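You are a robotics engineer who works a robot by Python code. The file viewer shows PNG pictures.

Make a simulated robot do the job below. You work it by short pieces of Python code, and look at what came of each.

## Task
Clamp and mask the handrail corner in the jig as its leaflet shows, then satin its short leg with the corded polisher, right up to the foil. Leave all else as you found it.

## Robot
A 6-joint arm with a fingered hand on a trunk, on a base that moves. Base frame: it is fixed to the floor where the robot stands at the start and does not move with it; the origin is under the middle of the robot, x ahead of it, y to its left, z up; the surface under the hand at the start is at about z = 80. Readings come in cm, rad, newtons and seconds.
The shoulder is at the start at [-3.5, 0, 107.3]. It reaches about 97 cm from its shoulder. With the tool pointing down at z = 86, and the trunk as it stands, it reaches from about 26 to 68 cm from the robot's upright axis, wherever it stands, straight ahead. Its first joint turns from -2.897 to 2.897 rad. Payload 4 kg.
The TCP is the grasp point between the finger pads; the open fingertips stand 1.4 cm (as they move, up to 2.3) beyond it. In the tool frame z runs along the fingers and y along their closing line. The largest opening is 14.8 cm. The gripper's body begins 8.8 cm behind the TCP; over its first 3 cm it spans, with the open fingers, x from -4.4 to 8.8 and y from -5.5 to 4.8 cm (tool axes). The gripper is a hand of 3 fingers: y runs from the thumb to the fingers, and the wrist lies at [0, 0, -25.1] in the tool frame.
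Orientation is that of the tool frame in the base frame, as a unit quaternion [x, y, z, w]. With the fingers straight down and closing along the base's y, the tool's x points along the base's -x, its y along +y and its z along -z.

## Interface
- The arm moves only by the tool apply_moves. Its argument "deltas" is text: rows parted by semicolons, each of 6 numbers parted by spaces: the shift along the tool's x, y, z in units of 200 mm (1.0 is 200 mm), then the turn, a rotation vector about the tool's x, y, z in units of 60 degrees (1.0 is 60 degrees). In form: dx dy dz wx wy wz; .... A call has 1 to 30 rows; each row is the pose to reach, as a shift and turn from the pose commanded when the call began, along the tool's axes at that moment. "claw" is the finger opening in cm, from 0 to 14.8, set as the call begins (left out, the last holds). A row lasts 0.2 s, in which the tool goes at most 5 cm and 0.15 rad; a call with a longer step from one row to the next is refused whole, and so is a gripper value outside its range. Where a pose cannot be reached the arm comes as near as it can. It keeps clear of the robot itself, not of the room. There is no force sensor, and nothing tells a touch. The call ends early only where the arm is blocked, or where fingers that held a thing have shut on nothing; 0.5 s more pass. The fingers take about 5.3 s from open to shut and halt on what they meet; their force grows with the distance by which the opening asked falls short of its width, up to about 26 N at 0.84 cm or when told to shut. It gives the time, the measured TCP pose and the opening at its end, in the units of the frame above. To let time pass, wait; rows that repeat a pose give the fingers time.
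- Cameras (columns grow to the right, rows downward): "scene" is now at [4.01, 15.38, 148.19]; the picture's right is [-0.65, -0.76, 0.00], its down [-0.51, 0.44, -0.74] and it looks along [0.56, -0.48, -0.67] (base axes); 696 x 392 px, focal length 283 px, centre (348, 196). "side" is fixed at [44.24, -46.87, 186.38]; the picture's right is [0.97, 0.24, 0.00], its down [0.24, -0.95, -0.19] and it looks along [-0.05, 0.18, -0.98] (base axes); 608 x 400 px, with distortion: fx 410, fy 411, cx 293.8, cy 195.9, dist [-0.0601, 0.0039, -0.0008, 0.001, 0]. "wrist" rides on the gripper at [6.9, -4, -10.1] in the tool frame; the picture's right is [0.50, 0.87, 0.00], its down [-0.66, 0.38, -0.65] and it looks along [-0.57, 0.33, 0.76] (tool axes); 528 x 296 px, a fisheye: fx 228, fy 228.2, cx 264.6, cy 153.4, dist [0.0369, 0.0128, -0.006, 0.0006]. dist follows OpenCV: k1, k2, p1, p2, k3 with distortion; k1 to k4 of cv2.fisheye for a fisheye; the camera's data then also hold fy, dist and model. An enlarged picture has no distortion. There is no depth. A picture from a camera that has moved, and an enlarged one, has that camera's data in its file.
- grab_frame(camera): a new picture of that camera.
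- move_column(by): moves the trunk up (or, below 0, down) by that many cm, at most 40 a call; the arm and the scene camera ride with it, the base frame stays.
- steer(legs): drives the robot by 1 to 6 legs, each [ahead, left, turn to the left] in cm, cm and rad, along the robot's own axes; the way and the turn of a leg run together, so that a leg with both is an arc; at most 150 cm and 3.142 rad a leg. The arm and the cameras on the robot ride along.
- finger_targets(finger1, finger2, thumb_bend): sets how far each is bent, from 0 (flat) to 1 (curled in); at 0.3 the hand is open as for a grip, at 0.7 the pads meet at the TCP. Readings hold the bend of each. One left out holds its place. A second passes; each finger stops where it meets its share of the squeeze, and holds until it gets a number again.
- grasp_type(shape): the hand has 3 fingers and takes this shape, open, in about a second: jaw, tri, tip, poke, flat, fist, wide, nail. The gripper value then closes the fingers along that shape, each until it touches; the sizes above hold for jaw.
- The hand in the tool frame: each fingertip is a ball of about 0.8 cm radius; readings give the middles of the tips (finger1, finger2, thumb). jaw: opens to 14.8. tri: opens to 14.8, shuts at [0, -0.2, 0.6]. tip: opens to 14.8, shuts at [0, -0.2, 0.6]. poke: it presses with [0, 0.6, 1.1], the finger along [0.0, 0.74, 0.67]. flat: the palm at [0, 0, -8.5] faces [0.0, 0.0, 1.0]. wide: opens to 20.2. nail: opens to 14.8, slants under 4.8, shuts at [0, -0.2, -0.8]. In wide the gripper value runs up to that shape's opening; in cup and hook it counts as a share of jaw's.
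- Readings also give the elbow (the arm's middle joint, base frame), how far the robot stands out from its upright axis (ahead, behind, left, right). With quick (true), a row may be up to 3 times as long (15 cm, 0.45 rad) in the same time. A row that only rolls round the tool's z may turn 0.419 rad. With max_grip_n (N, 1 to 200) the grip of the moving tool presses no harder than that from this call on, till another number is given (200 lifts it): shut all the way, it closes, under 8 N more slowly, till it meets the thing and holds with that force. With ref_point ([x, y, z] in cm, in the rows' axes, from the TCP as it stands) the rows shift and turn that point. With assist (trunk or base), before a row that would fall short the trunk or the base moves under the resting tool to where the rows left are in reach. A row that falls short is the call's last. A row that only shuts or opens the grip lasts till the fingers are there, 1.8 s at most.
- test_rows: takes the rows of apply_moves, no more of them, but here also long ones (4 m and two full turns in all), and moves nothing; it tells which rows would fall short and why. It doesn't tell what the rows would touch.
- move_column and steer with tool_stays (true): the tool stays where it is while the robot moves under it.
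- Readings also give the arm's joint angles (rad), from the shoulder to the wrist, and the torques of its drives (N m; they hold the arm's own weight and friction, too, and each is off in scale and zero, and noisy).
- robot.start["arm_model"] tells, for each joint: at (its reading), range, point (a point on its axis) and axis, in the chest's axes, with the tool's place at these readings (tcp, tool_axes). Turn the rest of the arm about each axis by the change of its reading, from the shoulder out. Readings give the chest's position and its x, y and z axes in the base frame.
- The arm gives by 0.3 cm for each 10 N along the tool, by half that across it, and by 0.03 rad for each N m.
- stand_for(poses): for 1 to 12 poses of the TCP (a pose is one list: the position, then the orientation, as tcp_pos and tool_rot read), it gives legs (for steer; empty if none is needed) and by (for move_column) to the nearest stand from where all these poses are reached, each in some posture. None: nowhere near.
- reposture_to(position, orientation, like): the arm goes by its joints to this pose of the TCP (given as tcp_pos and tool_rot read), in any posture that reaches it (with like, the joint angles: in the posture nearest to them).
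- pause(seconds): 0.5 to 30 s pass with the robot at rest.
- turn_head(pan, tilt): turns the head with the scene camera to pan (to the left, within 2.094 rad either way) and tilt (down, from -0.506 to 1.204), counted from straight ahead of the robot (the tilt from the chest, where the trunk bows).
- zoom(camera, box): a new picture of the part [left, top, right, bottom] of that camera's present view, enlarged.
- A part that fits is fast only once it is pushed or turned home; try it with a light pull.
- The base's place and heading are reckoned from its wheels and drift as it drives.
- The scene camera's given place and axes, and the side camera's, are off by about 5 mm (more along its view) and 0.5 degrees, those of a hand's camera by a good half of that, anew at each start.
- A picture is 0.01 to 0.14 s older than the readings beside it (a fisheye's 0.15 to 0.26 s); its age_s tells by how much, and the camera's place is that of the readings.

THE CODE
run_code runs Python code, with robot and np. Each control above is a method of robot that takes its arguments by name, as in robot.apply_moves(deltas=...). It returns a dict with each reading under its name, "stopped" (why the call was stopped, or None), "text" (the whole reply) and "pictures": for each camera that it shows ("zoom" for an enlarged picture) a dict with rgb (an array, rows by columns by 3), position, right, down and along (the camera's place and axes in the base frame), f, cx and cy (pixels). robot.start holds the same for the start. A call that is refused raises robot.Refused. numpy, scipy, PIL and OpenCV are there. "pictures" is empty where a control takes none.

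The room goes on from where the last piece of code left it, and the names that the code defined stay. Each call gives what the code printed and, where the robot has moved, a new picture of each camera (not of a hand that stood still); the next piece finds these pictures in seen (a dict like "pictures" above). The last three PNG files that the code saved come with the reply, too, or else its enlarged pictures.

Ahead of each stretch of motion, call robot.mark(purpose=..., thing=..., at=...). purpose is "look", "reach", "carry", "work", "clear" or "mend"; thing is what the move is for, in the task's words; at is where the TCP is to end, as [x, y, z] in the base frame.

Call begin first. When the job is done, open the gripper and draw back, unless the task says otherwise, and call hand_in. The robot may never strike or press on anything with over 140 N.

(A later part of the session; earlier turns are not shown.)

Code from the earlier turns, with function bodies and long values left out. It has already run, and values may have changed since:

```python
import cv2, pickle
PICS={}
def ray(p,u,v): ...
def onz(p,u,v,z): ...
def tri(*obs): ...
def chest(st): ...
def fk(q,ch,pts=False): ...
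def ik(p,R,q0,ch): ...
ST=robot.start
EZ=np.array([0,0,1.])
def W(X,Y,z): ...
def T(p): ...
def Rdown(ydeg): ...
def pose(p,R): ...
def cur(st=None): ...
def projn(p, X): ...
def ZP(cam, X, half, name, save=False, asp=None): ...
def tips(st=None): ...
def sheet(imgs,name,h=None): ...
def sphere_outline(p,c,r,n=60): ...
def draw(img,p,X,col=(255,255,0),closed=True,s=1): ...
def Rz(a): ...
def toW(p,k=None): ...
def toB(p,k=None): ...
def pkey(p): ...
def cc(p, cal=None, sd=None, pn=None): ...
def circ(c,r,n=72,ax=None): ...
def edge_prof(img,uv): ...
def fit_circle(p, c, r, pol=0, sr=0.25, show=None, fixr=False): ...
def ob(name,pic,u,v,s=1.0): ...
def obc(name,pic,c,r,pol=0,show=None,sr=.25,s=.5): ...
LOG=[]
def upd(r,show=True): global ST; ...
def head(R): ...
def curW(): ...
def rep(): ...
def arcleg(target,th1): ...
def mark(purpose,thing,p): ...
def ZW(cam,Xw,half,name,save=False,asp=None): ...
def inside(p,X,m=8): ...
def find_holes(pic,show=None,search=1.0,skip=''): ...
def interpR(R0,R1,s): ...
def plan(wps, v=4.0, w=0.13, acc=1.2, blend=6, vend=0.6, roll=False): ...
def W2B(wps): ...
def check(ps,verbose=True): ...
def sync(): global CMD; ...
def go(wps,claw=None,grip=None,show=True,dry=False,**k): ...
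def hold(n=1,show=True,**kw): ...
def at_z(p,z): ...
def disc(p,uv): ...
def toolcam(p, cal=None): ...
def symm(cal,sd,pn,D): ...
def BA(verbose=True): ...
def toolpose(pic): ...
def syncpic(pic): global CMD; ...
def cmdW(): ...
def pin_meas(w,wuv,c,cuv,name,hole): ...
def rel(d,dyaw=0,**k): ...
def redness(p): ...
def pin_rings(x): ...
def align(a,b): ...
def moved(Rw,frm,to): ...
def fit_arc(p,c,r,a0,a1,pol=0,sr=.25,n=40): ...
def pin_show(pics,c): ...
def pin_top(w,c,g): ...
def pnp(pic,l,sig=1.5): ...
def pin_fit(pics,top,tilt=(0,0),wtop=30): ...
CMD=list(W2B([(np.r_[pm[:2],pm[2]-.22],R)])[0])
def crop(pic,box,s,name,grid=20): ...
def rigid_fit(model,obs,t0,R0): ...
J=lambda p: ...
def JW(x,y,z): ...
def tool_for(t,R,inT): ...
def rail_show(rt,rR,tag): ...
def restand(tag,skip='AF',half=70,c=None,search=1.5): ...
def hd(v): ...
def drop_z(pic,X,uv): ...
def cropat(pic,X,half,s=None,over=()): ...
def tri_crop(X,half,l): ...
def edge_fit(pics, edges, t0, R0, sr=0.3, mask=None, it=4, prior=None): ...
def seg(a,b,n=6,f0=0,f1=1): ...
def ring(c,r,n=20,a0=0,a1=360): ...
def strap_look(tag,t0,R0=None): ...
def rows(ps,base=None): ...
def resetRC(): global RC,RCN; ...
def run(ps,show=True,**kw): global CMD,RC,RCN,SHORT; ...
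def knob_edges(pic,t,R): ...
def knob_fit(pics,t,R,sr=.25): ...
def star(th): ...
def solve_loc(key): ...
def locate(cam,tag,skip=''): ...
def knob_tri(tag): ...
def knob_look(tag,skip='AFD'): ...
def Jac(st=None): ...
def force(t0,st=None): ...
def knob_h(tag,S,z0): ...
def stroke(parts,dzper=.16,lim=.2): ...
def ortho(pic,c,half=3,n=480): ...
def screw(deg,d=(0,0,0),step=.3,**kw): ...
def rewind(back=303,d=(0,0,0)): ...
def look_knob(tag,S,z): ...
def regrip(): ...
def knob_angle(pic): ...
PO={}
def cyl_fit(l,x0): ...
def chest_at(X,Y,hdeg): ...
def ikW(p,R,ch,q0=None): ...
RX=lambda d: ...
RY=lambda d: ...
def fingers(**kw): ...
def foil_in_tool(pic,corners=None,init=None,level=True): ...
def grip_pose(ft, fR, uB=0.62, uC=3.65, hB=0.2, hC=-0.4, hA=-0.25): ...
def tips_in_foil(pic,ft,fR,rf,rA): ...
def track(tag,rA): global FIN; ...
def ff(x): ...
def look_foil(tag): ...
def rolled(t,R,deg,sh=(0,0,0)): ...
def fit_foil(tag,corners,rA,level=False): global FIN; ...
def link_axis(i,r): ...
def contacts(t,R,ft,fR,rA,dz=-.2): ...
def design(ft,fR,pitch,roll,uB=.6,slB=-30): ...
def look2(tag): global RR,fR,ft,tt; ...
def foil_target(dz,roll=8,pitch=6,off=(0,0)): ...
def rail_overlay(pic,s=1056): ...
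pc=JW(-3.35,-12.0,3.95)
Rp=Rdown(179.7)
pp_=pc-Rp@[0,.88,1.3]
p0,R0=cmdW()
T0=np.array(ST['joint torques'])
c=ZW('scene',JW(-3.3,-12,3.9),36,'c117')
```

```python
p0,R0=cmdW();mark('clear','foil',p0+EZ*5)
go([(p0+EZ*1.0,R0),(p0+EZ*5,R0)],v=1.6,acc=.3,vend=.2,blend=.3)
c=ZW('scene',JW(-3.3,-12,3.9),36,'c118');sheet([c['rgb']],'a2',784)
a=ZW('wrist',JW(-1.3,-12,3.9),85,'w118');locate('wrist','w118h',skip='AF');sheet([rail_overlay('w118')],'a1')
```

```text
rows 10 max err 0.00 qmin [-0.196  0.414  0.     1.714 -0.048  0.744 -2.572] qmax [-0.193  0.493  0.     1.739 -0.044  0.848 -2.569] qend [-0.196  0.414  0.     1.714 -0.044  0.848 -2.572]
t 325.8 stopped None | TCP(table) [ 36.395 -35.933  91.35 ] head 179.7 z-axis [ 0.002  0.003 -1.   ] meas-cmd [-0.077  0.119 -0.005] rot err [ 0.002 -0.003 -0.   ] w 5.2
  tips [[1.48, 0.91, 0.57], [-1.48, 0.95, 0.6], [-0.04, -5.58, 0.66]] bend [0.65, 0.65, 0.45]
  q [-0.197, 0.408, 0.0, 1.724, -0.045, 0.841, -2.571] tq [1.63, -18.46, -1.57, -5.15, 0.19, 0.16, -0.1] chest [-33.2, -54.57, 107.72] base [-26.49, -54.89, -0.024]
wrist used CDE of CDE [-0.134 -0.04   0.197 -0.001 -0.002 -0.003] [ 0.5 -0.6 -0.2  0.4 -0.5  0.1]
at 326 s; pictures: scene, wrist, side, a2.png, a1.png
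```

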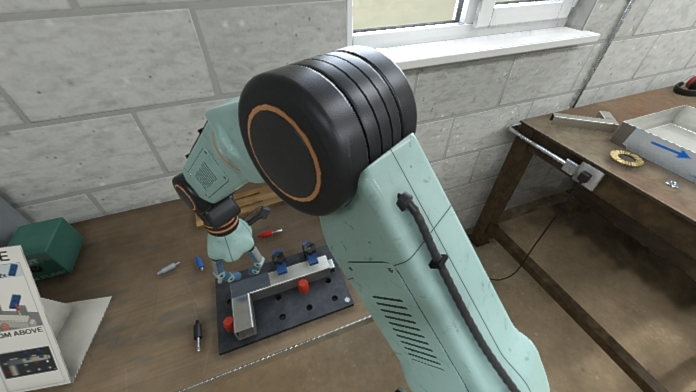

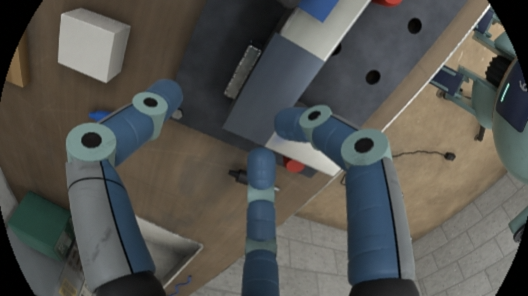

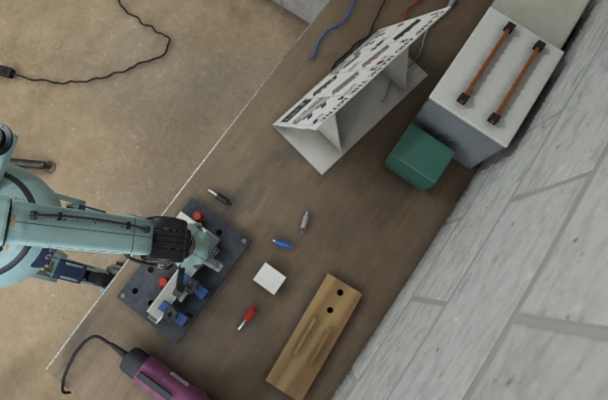

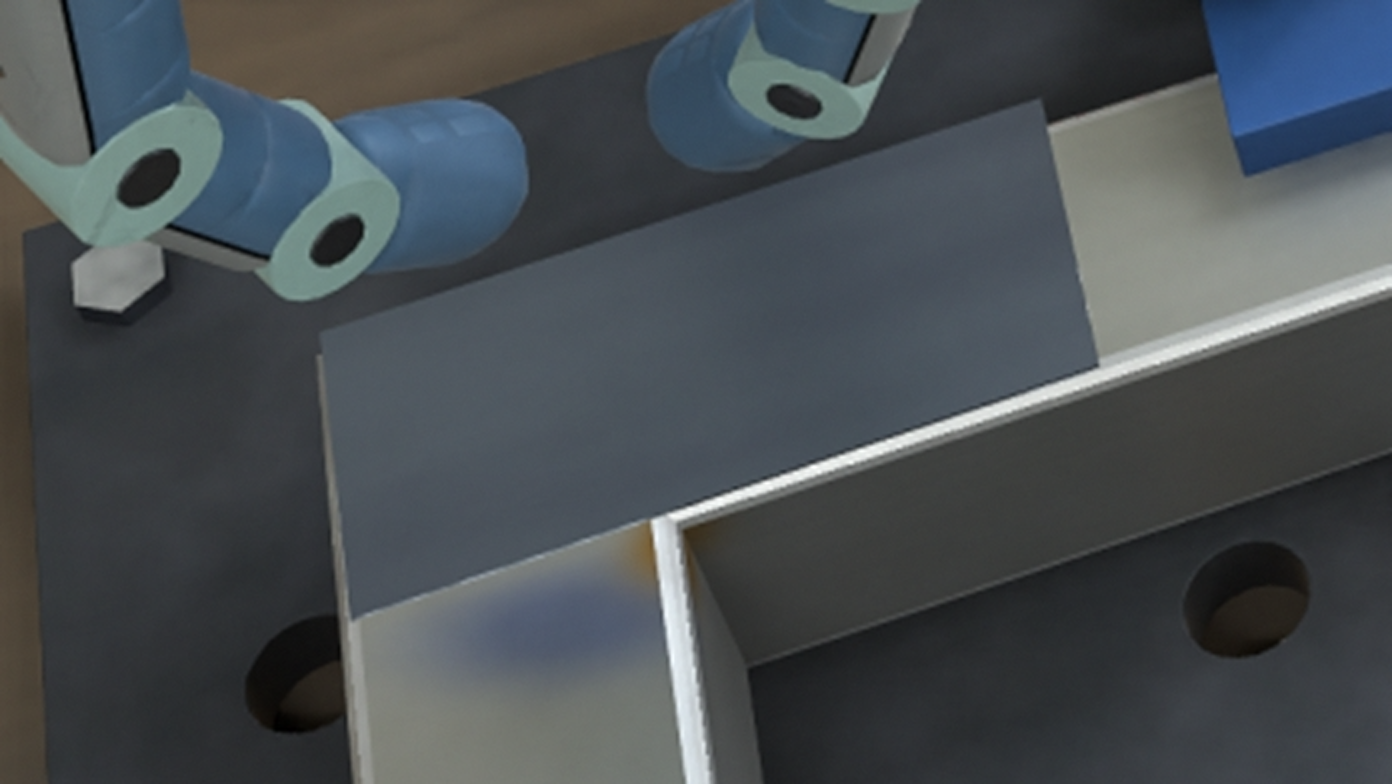

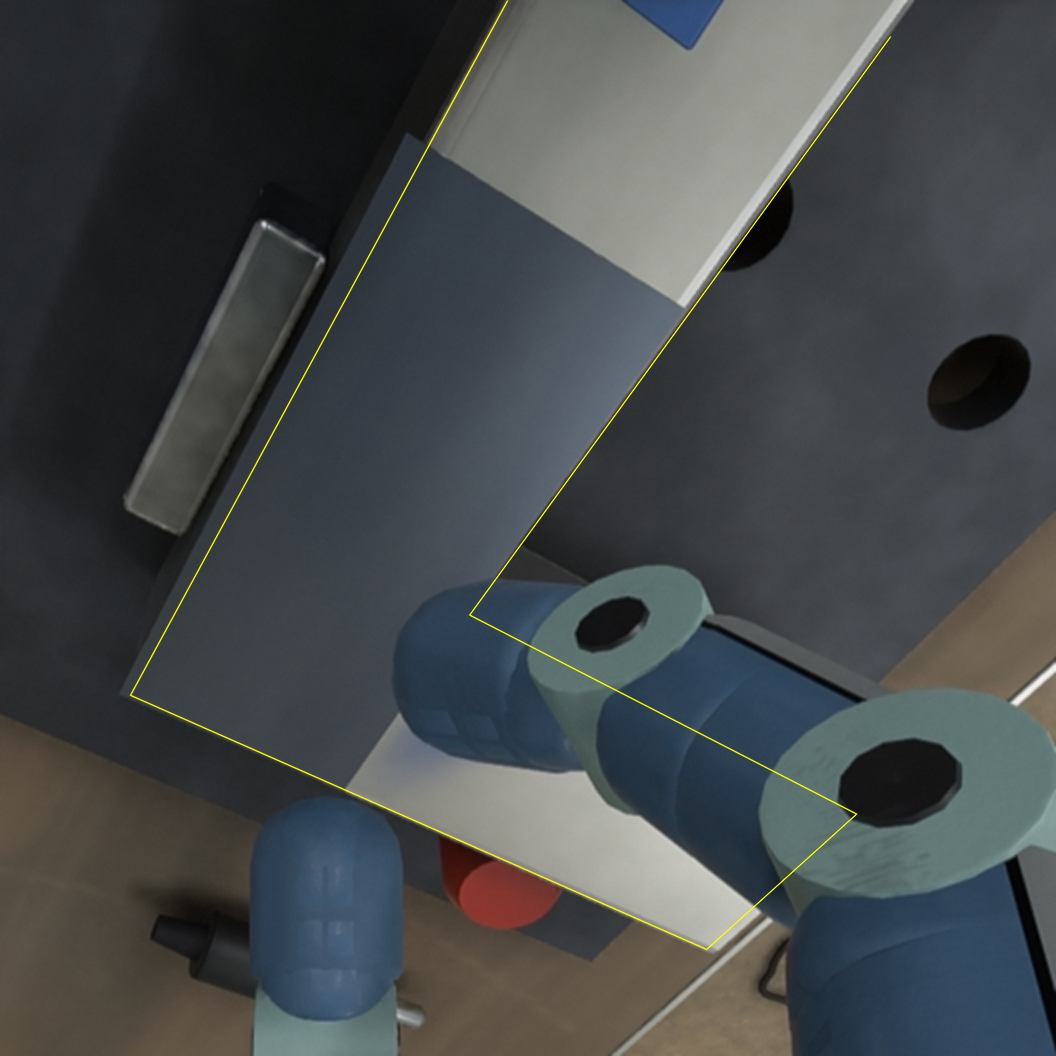

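```python
print({k:T(v).round(2).tolist() for k,v in PO.items()})
sheet([PICS[k]['rgb'] for k in ['c12','c81']],'a1',540)
sheet([PICS[k]['rgb'] for k in ['c3','c4']],'a2',540)
sheet([PICS[k]['rgb'] for k in ['s7','w1','w78']],'a3',540)
```

```text
{'padRL': [41.73, -66.36, 88.22], 'padRR': [41.77, -68.18, 88.06], 'padFL': [50.94, -66.16, 87.67], 'padFR': [51.03, -67.91, 87.62], 'labRlo': [47.24, -63.74, 83.2], 'labRup': [47.39, -63.85, 85.15], 'labFlo': [52.27, -63.59, 82.91], 'labFup': [52.32, -63.73, 84.87], 'hub': [61.84, -67.26, 92.06], 'ring': [31.51, -67.1, 84.74], 'gland': [35.94, -66.96, 84.8], 'handle': [60.01, -78.54, 83.29], 'guard': [56.96, -65.62, 89.14]}
at 326 s; pictures: a1.png, a2.png, a3.png
```

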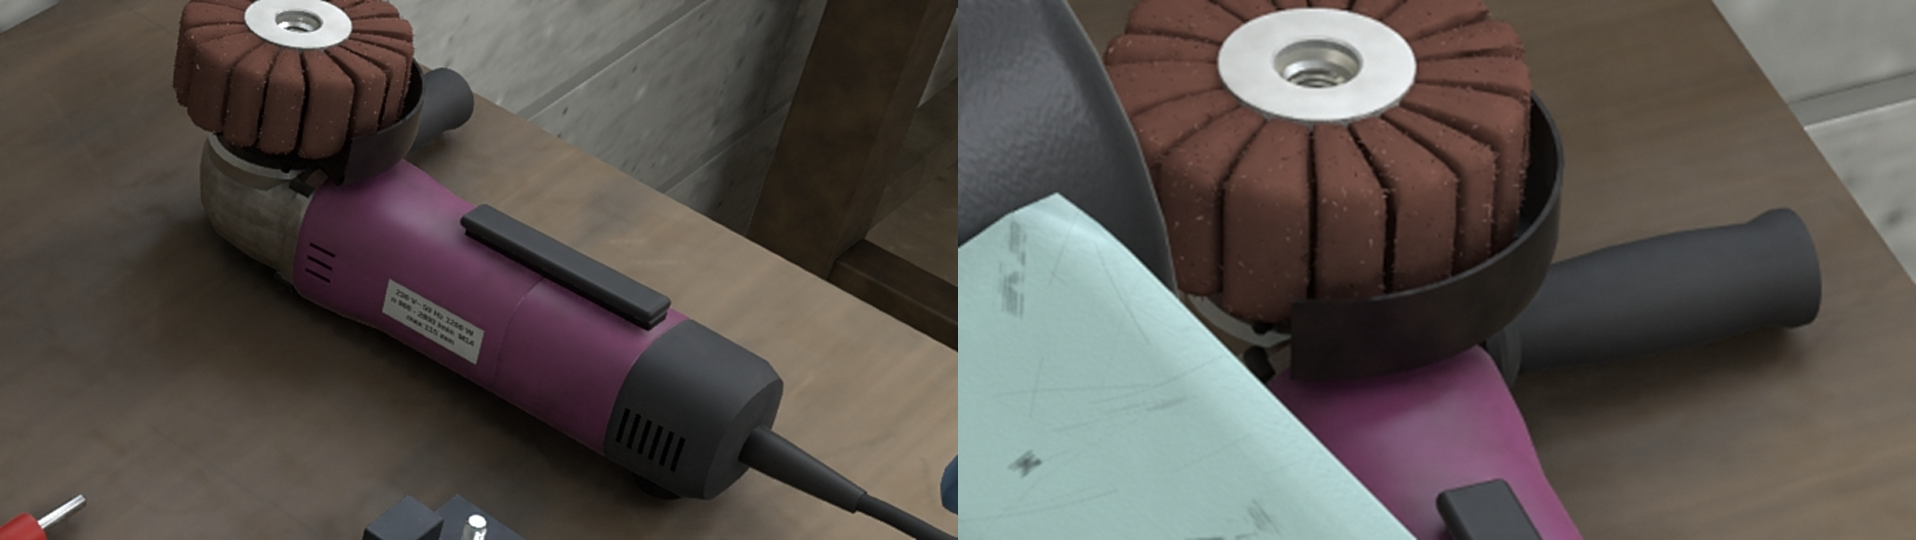

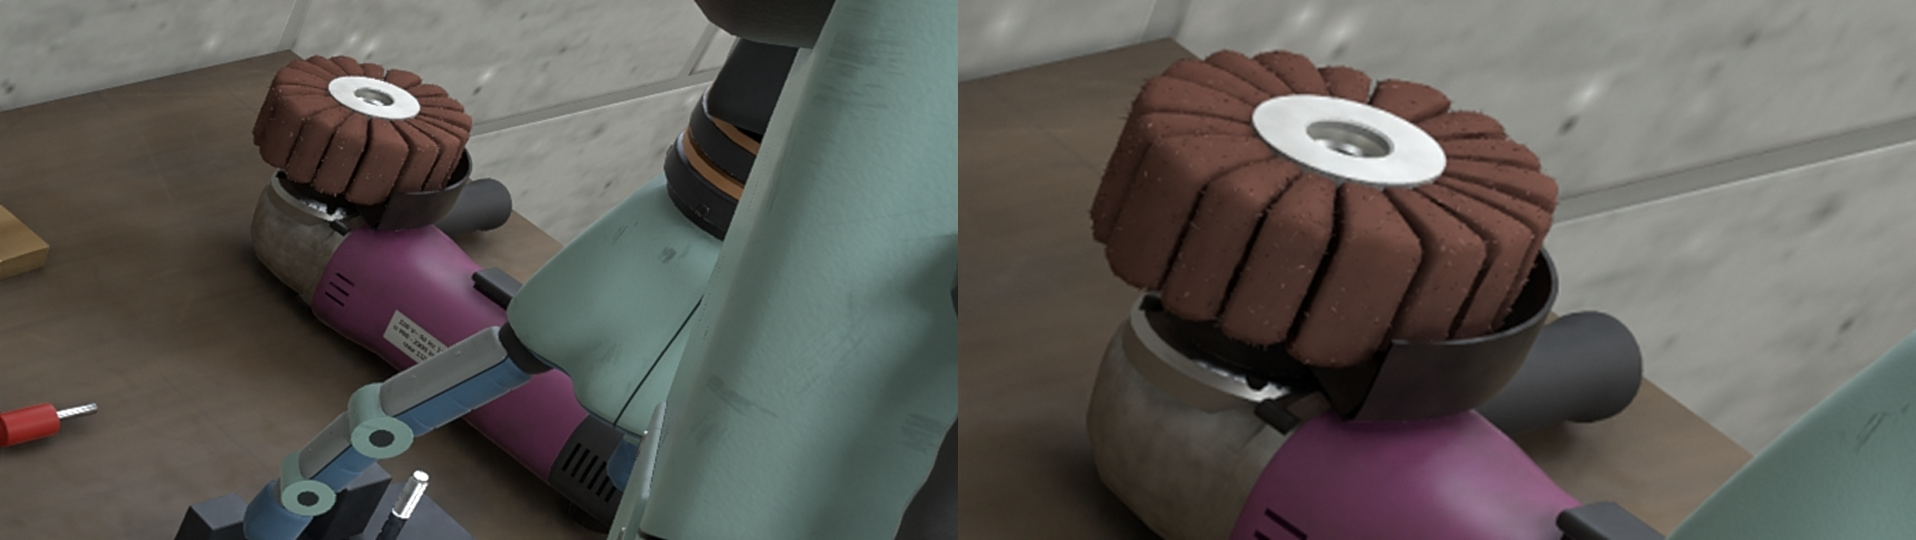

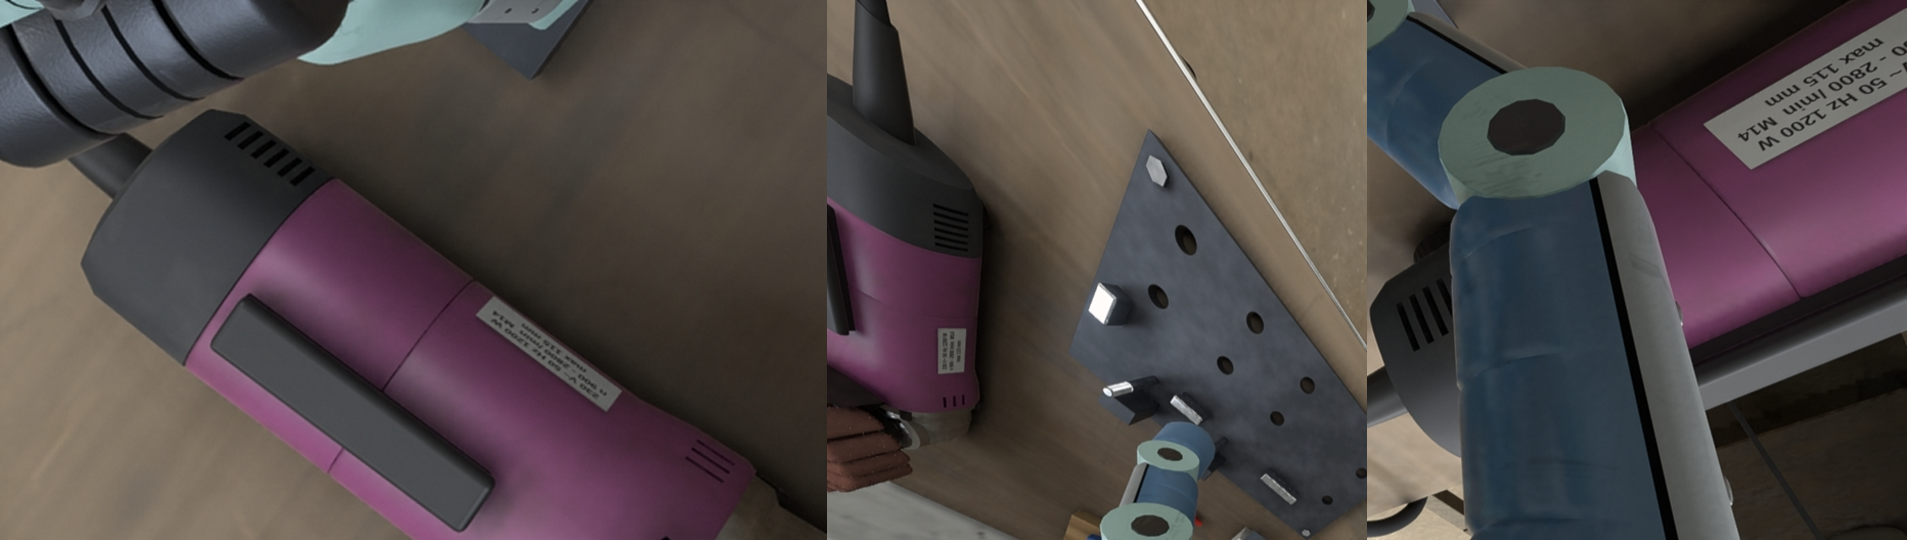

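```python
last=None
for l in LOG:
    if 'bend' not in l: continue
    f=np.array(l['fingertips'])
    if (last is None or np.abs(f-last).max()>.25) and l['time_s']<135: print(l['time_s'],l['fingertips'],l['bend'],l['gripper_width'],l['tcp_pos'])
    last=f
print(robot.start['text'][:3000])
```

```text
2.2 [[7.12, 4.02, 0.6], [-7.1, 4.05, 0.66], [0.06, -8.16, 0.66]] [0.3, 0.3, 0.3] 14.79 [-3.69, -56.69, 102.91]
6.8 [[2.2, 1.24, 0.61], [-2.21, 1.25, 0.6], [-0.03, -2.58, 0.55]] [0.61, 0.6, 0.6] 3.57 [56.65, -47.96, 88.6]
8.8 [[1.71, 0.95, 0.57], [-1.85, 1.01, 0.59], [-0.04, -1.93, 0.61]] [0.64, 0.63, 0.64] 2.21 [56.07, -47.86, 84.06]
9.4 [[1.41, 0.8, 0.48], [-1.6, 0.99, 0.65], [0.02, -1.55, 0.46]] [0.66, 0.64, 0.65] 2.05 [56.05, -47.9, 84.04]
23.1 [[1.51, 0.93, 0.6], [-1.68, 1.06, 0.76], [0.02, -1.89, 0.63]] [0.65, 0.63, 0.65] 1.96 [16.35, -38.73, 83.93]
25.0 [[2.04, 1.27, 0.59], [-2.06, 1.2, 0.56], [-0.03, -2.26, 0.63]] [0.62, 0.61, 0.62] 3.06 [16.32, -38.71, 83.35]
31.6 [[1.72, 0.96, 0.64], [-1.71, 1.04, 0.51], [-0.04, -1.83, 0.56]] [0.64, 0.64, 0.65] 2.03 [54.85, -52.61, 84.24]
42.1 [[2.42, 1.46, 0.57], [-2.52, 1.53, 0.59], [-0.06, -2.34, 0.27]] [0.59, 0.59, 0.58] 4.33 [12.91, -56.61, 83.09]
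46.9 [[3.77, 2.25, 0.64], [-3.83, 2.27, 0.58], [0.0, -4.47, 0.61]] [0.5, 0.51, 0.51] 7.21 [59.82, -31.71, 87.82]
50.3 [[2.65, 1.89, 0.69], [-3.17, 1.88, 0.56], [-0.07, -3.48, 0.67]] [0.57, 0.54, 0.55] 5.31 [59.62, -31.1, 82.77]
52.2 [[2.03, 1.15, 0.6], [-2.71, 1.42, 0.61], [0.03, -2.89, 0.62]] [0.62, 0.58, 0.59] 3.9 [59.51, -31.13, 86.03]
54.2 [[3.74, 2.25, 0.61], [-3.76, 2.17, 0.52], [-0.02, -4.41, 0.63]] [0.51, 0.5, 0.5] 7.16 [59.51, -31.12, 86.02]
59.3 [[1.27, 1.03, 0.11], [-0.24, 1.06, 0.16], [0.0, -3.91, 0.63]] [0.68, 0.71, 0.53] 4.36 [59.57, -31.23, 82.64]
73.8 [[3.82, 2.12, 0.57], [-3.45, 2.25, 0.54], [-0.01, -4.52, 0.57]] [0.51, 0.52, 0.5] 7.16 [17.18, -50.62, 83.87]
76.6 [[3.82, 2.12, 0.57], [-3.78, 2.21, 0.6], [0.06, -4.43, 0.62]] [0.51, 0.5, 0.5] 7.22 [33.22, -52.93, 92.68]
86.1 [[2.63, 1.61, 0.65], [-2.68, 1.62, 0.61], [0.0, -3.09, 0.58]] [0.57, 0.57, 0.57] 4.63 [53.16, -56.99, 86.76]
89.5 [[1.37, 1.02, 0.46], [-1.09, 0.92, 0.53], [0.03, -2.57, 0.61]] [0.66, 0.67, 0.6] 2.79 [52.96, -56.96, 83.69]
98.1 [[2.68, 1.57, 0.62], [-2.5, 1.44, 0.36], [-0.06, -3.15, 0.63]] [0.58, 0.59, 0.58] 4.66 [20.85, -56.02, 86.65]
101.6 [[2.68, 1.57, 0.62], [-2.69, 1.53, 0.63], [-0.06, -3.15, 0.63]] [0.58, 0.58, 0.58] 4.49 [49.69, -70.04, 85.86]
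105.7 [[1.7, 1.09, 0.43], [-1.56, 1.0, 0.43], [-0.03, -2.56, 0.47]] [0.64, 0.65, 0.6] 3.45 [49.86, -69.8, 82.94]
113.6 [[2.4, 1.38, 0.48], [-2.28, 1.39, 0.51], [0.03, -2.99, 0.46]] [0.6, 0.6, 0.57] 4.42 [17.67, -63.28, 86.6]
118.3 [[2.52, 1.5, 0.51], [-2.6, 1.58, 0.58], [0.03, -2.99, 0.46]] [0.58, 0.58, 0.57] 4.54 [53.77, -50.07, 86.79]
120.8 [[1.74, 0.95, 0.56], [-1.76, 1.15, 0.61], [0.01, -1.93, 0.51]] [0.64, 0.63, 0.63] 2.63 [53.28, -49.6, 83.34]
132.4 [[1.73, 0.9, 0.44], [-1.72, 0.94, 0.51], [0.05, -2.04, 0.54]] [0.64, 0.64, 0.63] 2.77 [20.9, -54.87, 88.22]
time_s: 0.0
tcp_pos: [9.62, -41.51, 102.95]
tool_rot: [0.001, 1.0, 0.0, -0.001]
gripper_width: 14.79
shape: jaw
bend: [0.3, 0.3, 0.3]
fingertips: [[7.12, 4.02, 0.6], [-7.1, 4.05, 0.66], [0.06, -8.16, 0.66]]
joint angles: [1.346, 0.185, 0.0, 1.894, 0.19, 1.033, -3.011]
joint torques: [3.5, -13.3, -1.24, -5.42, 0.15, 0.05, -0.05]
elbow: [4.53, -10.32, 142.3]
trunk travel left (down, up): [-22.5, 9.2]
robot x, y, heading: [0.04, 0.05, 0.003]
stands out: [26.0, 30.2, 36.2, 50.7]
chest position: [-6.45, -0.12, 107.77]
chest axes: [[0.9857, 0.0, -0.1686], [0.0, 1.0, 0.0], [0.1686, 0.0, 0.9857]]
head pan, tilt: [-0.71, 0.737]
at 326 s; pictures: none, as the robot has not moved
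```

```python
syncpic('w118')
Rq=Rdown(90);pq=W(46.5,-67.15,87.9)-Rq@[0,.9,1.35]
mark('reach','polisher paddle switch',pq)
p0,R0=cmdW()
go([(p0*.7+pq*.3+EZ*3.5,interpR(R0,Rq,.3)),(pq+W(-1,4,4.5),interpR(R0,Rq,.95)),(pq+EZ*1.2,Rq)],v=3.6,w=.14)
a=ZW('wrist',W(54,-67,86),130,'w120');b=ZW('scene',W(50,-67,86),70,'c120');c=ZW('side',W(48,-66,86),70,'s120')
sheet([a['rgb']],'a1',1056);sheet([b['rgb'],c['rgb']],'a2',560)
```

```text
rows 17 max err 0.00 qmin [-0.19   0.341  0.     1.588 -0.043  0.843 -2.557] qmax [ 0.462  0.512  0.     1.747  0.097  0.929 -1.745] qend [ 0.462  0.512  0.     1.588  0.097  0.892 -1.746]
t 329.7 stopped None | TCP(table) [ 46.413 -68.235  90.5  ] head 89.9 z-axis [-0.001  0.004 -1.   ] meas-cmd [-0.086 -0.186  0.05 ] rot err [-0.004  0.001  0.001] w 5.2
  tips [[1.48, 0.91, 0.57], [-1.48, 0.95, 0.6], [-0.04, -5.58, 0.66]] bend [0.65, 0.65, 0.45]
  q [0.468, 0.513, 0.0, 1.588, 0.101, 0.894, -1.756] tq [2.46, -20.5, -1.69, -5.04, 0.05, 0.05, -0.07] chest [-33.2, -54.58, 107.72] base [-26.49, -54.89, -0.024]
at 330 s; pictures: scene, wrist, side, a1.png, a2.png
```

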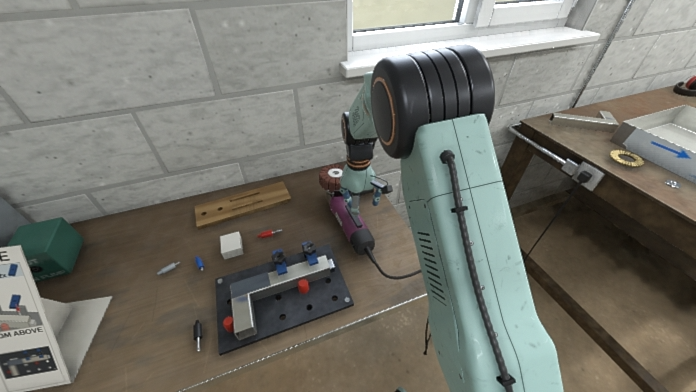

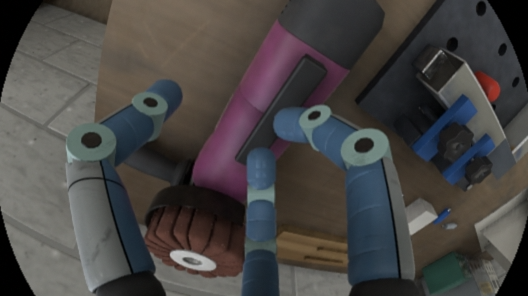

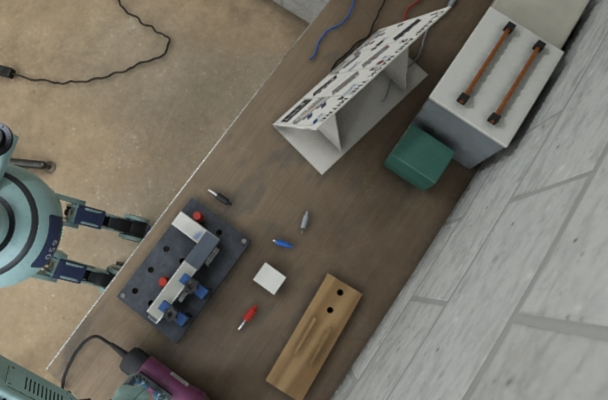

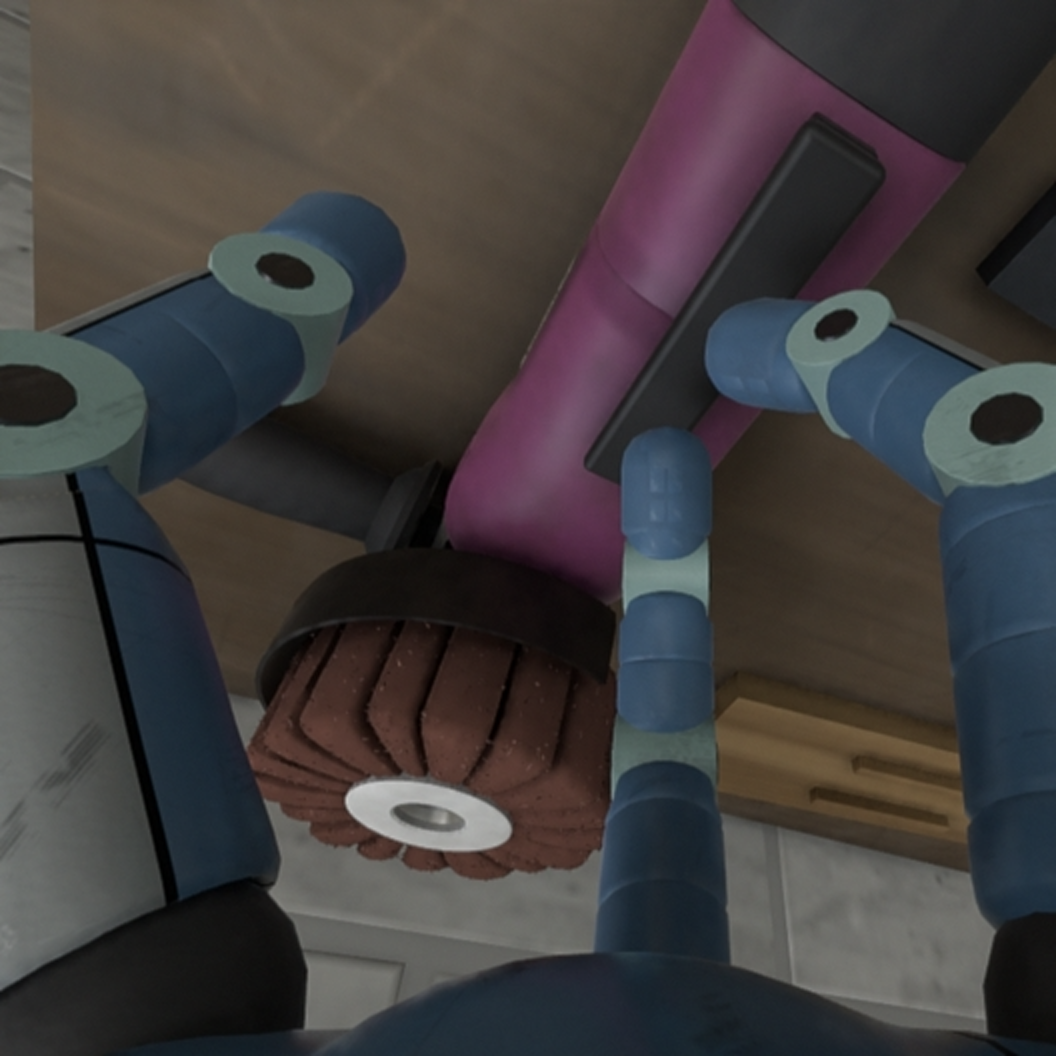

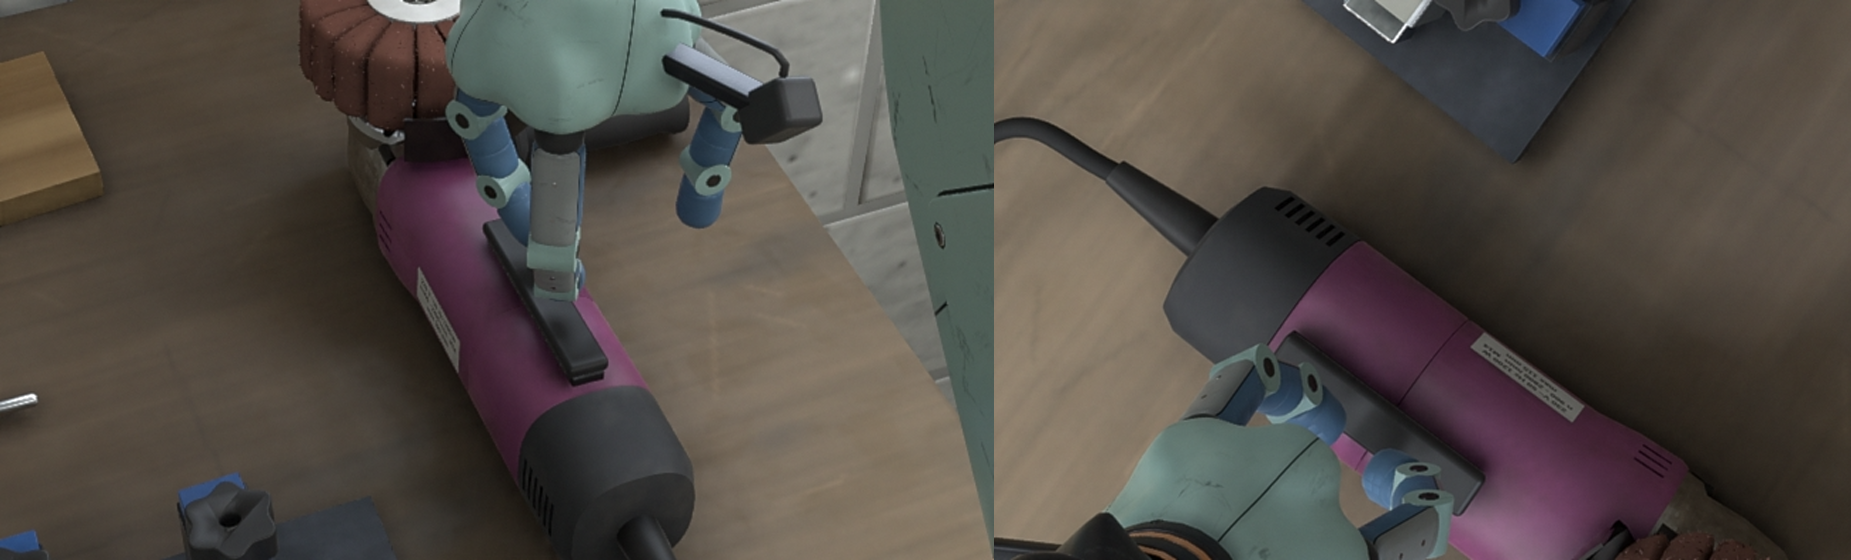

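```python
def look_pad(tag):
    a=ZW('wrist',W(61,-68,90),55,'w'+tag);b=ZW('scene',W(43,-67,87.5),22,'c'+tag);c=ZW('wrist',W(43,-67,87.5),45,'w'+tag+'p')
    return np.hstack([cv2.resize(i['rgb'],(int(i['rgb'].shape[1]*450/i['rgb'].shape[0]),450)) for i in (a,b,c)])
i0=look_pad('121');T0=np.array(ST['joint torques'])
mark('work','polisher paddle switch',pq-EZ*.5)
p0,R0=cmdW()
go([(p0+W(0,.12,-.9),R0),(p0+W(0,.12,-1.6),R0)],v=.5,vend=.2,acc=.3,blend=.2)
print(force(T0));i1=look_pad('122');sheet([np.vstack([i0,i1])],'a1')
```

```text
rows 5 max err 0.00 qmin [ 0.457  0.515  0.     1.59   0.097  0.858 -1.746] qmax [ 0.461  0.535  0.     1.598  0.098  0.888 -1.745] qend [ 0.457  0.535  0.     1.598  0.098  0.858 -1.745]
t 331.1 stopped None | TCP(table) [ 46.496 -68.032  89.03 ] head 90.0 z-axis [-0.001  0.004 -1.   ] meas-cmd [-0.003 -0.102  0.18 ] rot err [-0.004  0.001 -0.001] w 5.14
  tips [[1.43, 0.82, 0.52], [-1.48, 0.95, 0.6], [-0.04, -5.58, 0.66]] bend [0.66, 0.65, 0.45]
  q [0.463, 0.534, 0.0, 1.595, 0.103, 0.864, -1.754] tq [2.56, -17.73, -1.67, -4.49, 0.15, -0.13, -0.03] chest [-33.23, -54.56, 107.72] base [-26.49, -54.89, -0.024]
[-1.092 -0.031  4.841]
at 331 s; pictures: scene, wrist, side, a1.png
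```

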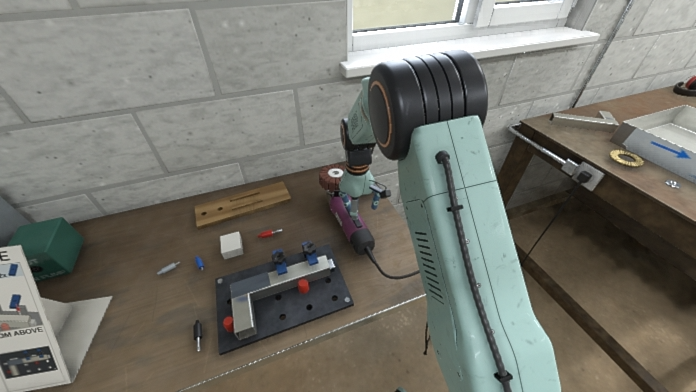

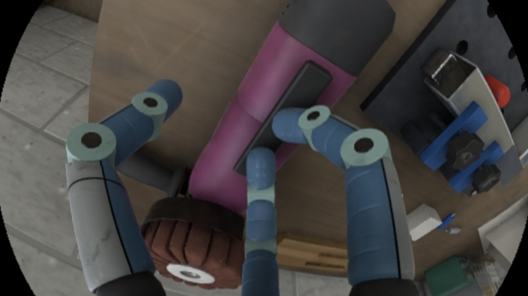

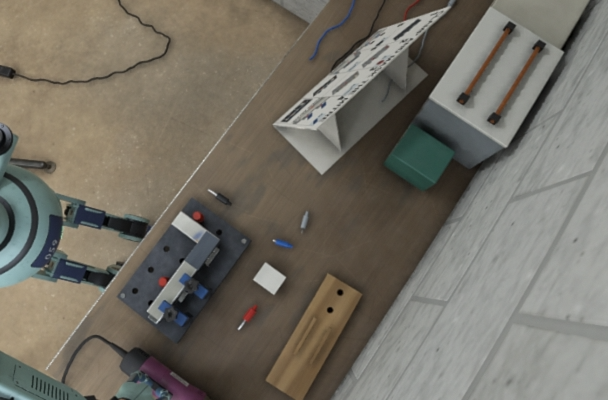

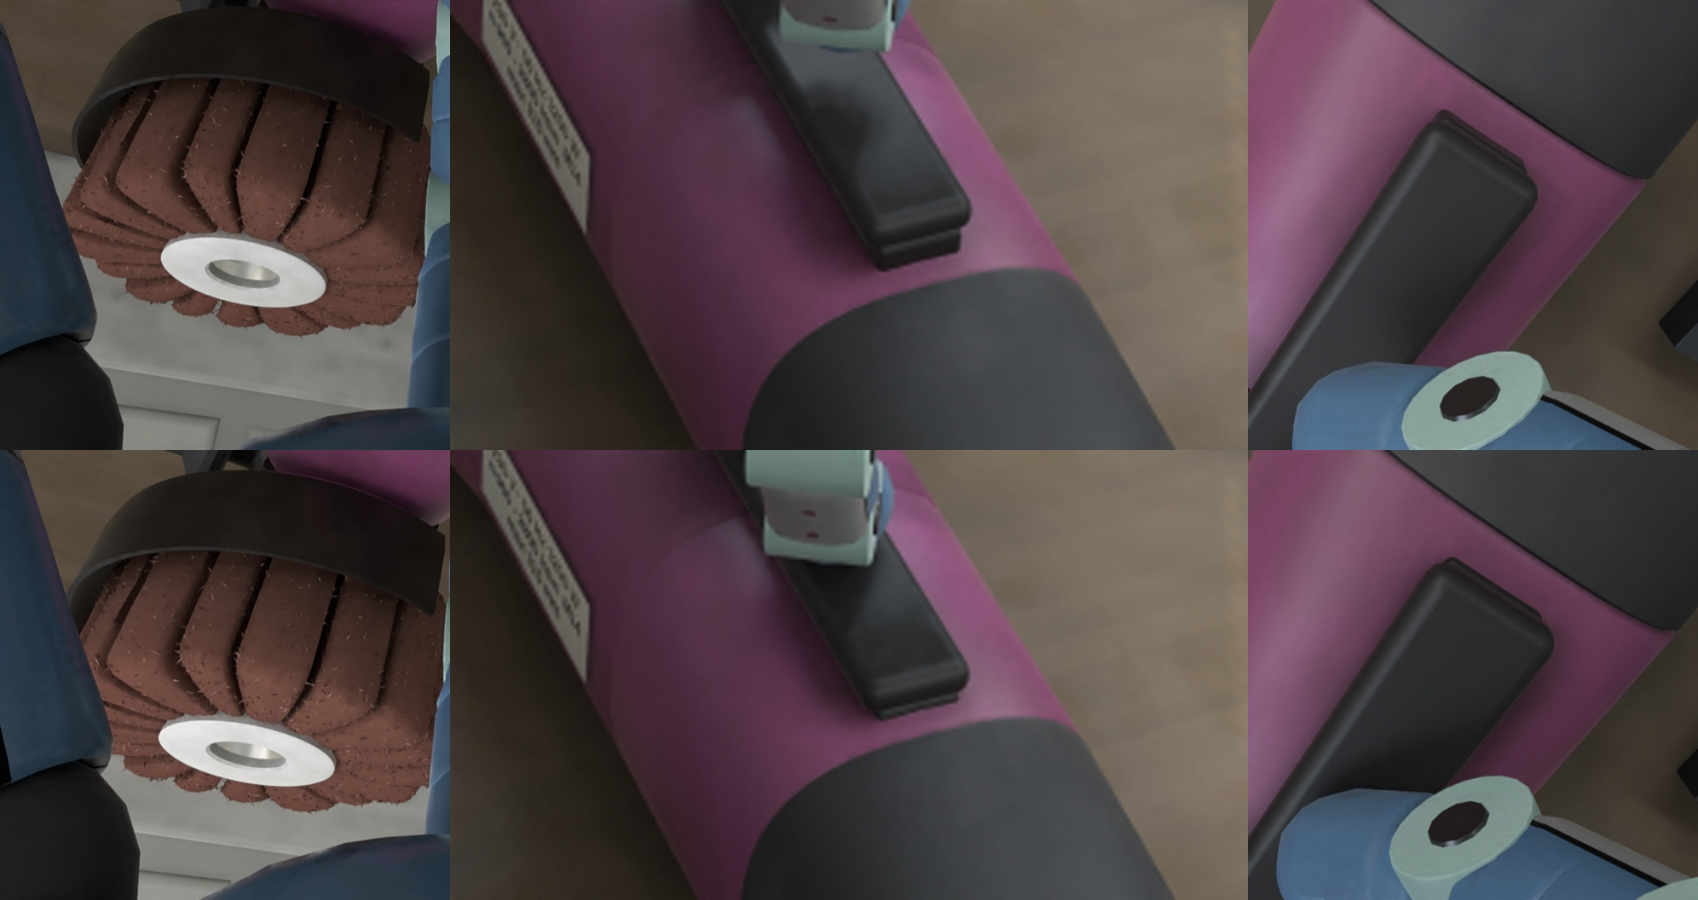

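```python
rel((0,0,-.3),v=.16,vend=.16)
print(force(T0));i2=look_pad('123');print(LOG[-1]['text'][-400:]);sheet([np.vstack([i1,i2])],'a1')
```

```text
rows 2 max err 0.00 qmin [ 0.457  0.539  0.     1.598  0.099  0.853 -1.746] qmax [ 0.457  0.541  0.     1.598  0.099  0.856 -1.745] qend [ 0.457  0.541  0.     1.598  0.099  0.853 -1.746]
t 332.0 stopped None | TCP(table) [ 46.451 -68.028  88.91 ] head 90.0 z-axis [-0.001  0.004 -1.   ] meas-cmd [-0.048 -0.098  0.36 ] rot err [-0.004  0.001 -0.001] w 5.23
  tips [[1.52, 0.91, 0.48], [-1.35, 0.84, 0.64], [-0.04, -5.58, 0.66]] bend [0.65, 0.65, 0.45]
  q [0.463, 0.538, 0.0, 1.595, 0.105, 0.859, -1.756] tq [2.24, -17.06, -1.58, -2.65, 0.23, 0.38, -0.06] chest [-33.21, -54.57, 107.72] base [-26.48, -54.9, -0.024]
[ 1.25  -0.806  5.915]
65, 0.23, 0.38, -0.06]
elbow: [-5.64, -64.96, 133.48]
joints allow a turn about the tool's z of: [4.712, -1.222]
trunk travel left (down, up): [-22.5, 9.2]
robot x, y, heading: [-26.48, -54.9, -0.024]
stands out: [52.4, 30.2, 36.2, 32.0]
chest position: [-33.21, -54.57, 107.72]
chest axes: [[0.9855, -0.0229, -0.1684], [0.0232, 0.9997, 0.0], [0.1683, -0.0039, 0.9857]]
head pan, tilt: [-0.71, 0.737]
at 332 s; pictures: scene, wrist, side, a1.png
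```

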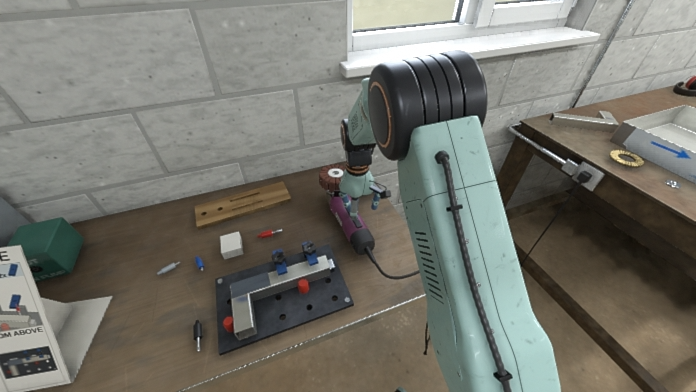

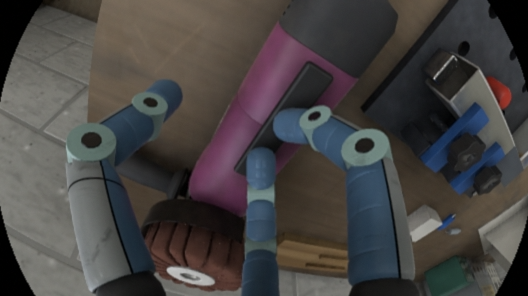

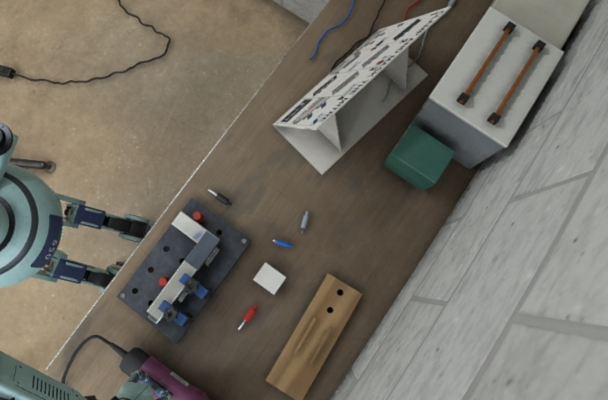

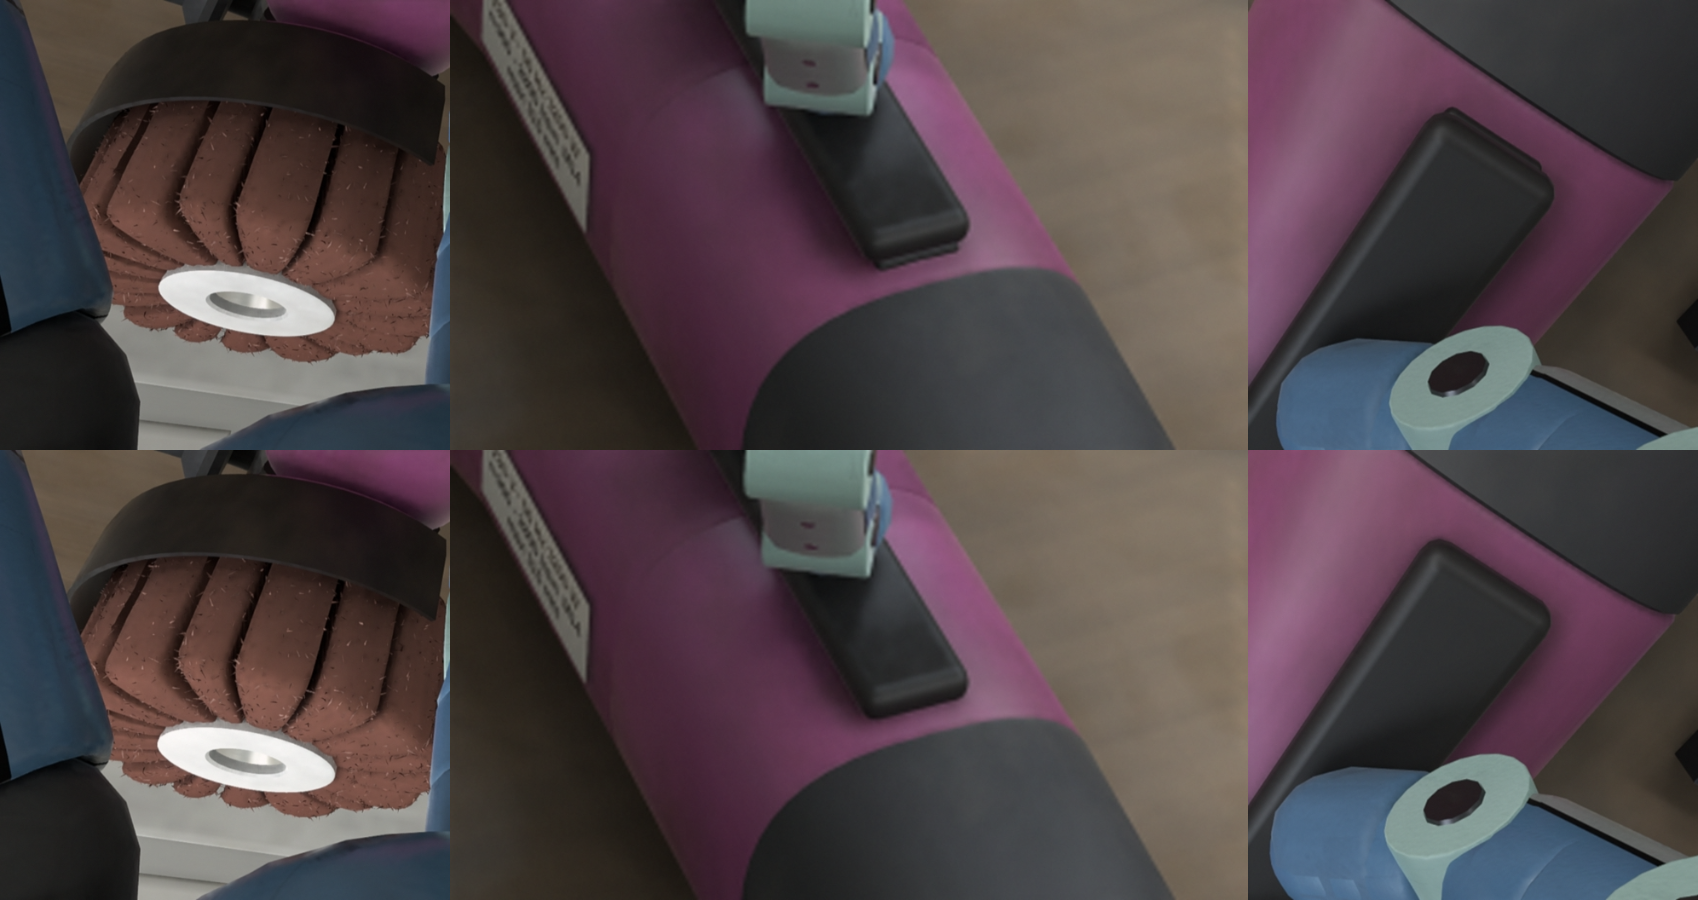

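```python
rel((0,0,-.35),v=.18,vend=.18)
print(force(T0));i3=look_pad('124');sheet([np.vstack([i2,i3])],'a1')
```

```text
rows 2 max err 0.00 qmin [ 0.456  0.543  0.     1.6    0.099  0.845 -1.746] qmax [ 0.457  0.546  0.     1.601  0.099  0.849 -1.746] qend [ 0.456  0.546  0.     1.601  0.099  0.845 -1.746]
t 332.9 stopped None | TCP(table) [ 46.419 -68.083  88.9  ] head 90.2 z-axis [-0.003  0.007 -1.   ] meas-cmd [-0.08  -0.154  0.7  ] rot err [-0.008  0.003 -0.003] w 5.09
  tips [[1.35, 0.76, 0.54], [-1.49, 0.88, 0.56], [-0.04, -5.58, 0.66]] bend [0.66, 0.65, 0.45]
  q [0.464, 0.538, 0.0, 1.597, 0.108, 0.862, -1.761] tq [3.4, -12.84, -1.51, -1.8, -0.1, -0.73, -0.05] chest [-33.14, -54.53, 107.77] base [-26.49, -54.89, -0.024]
[-2.647  1.793 14.915]
at 333 s; pictures: scene, wrist, side, a1.png
```

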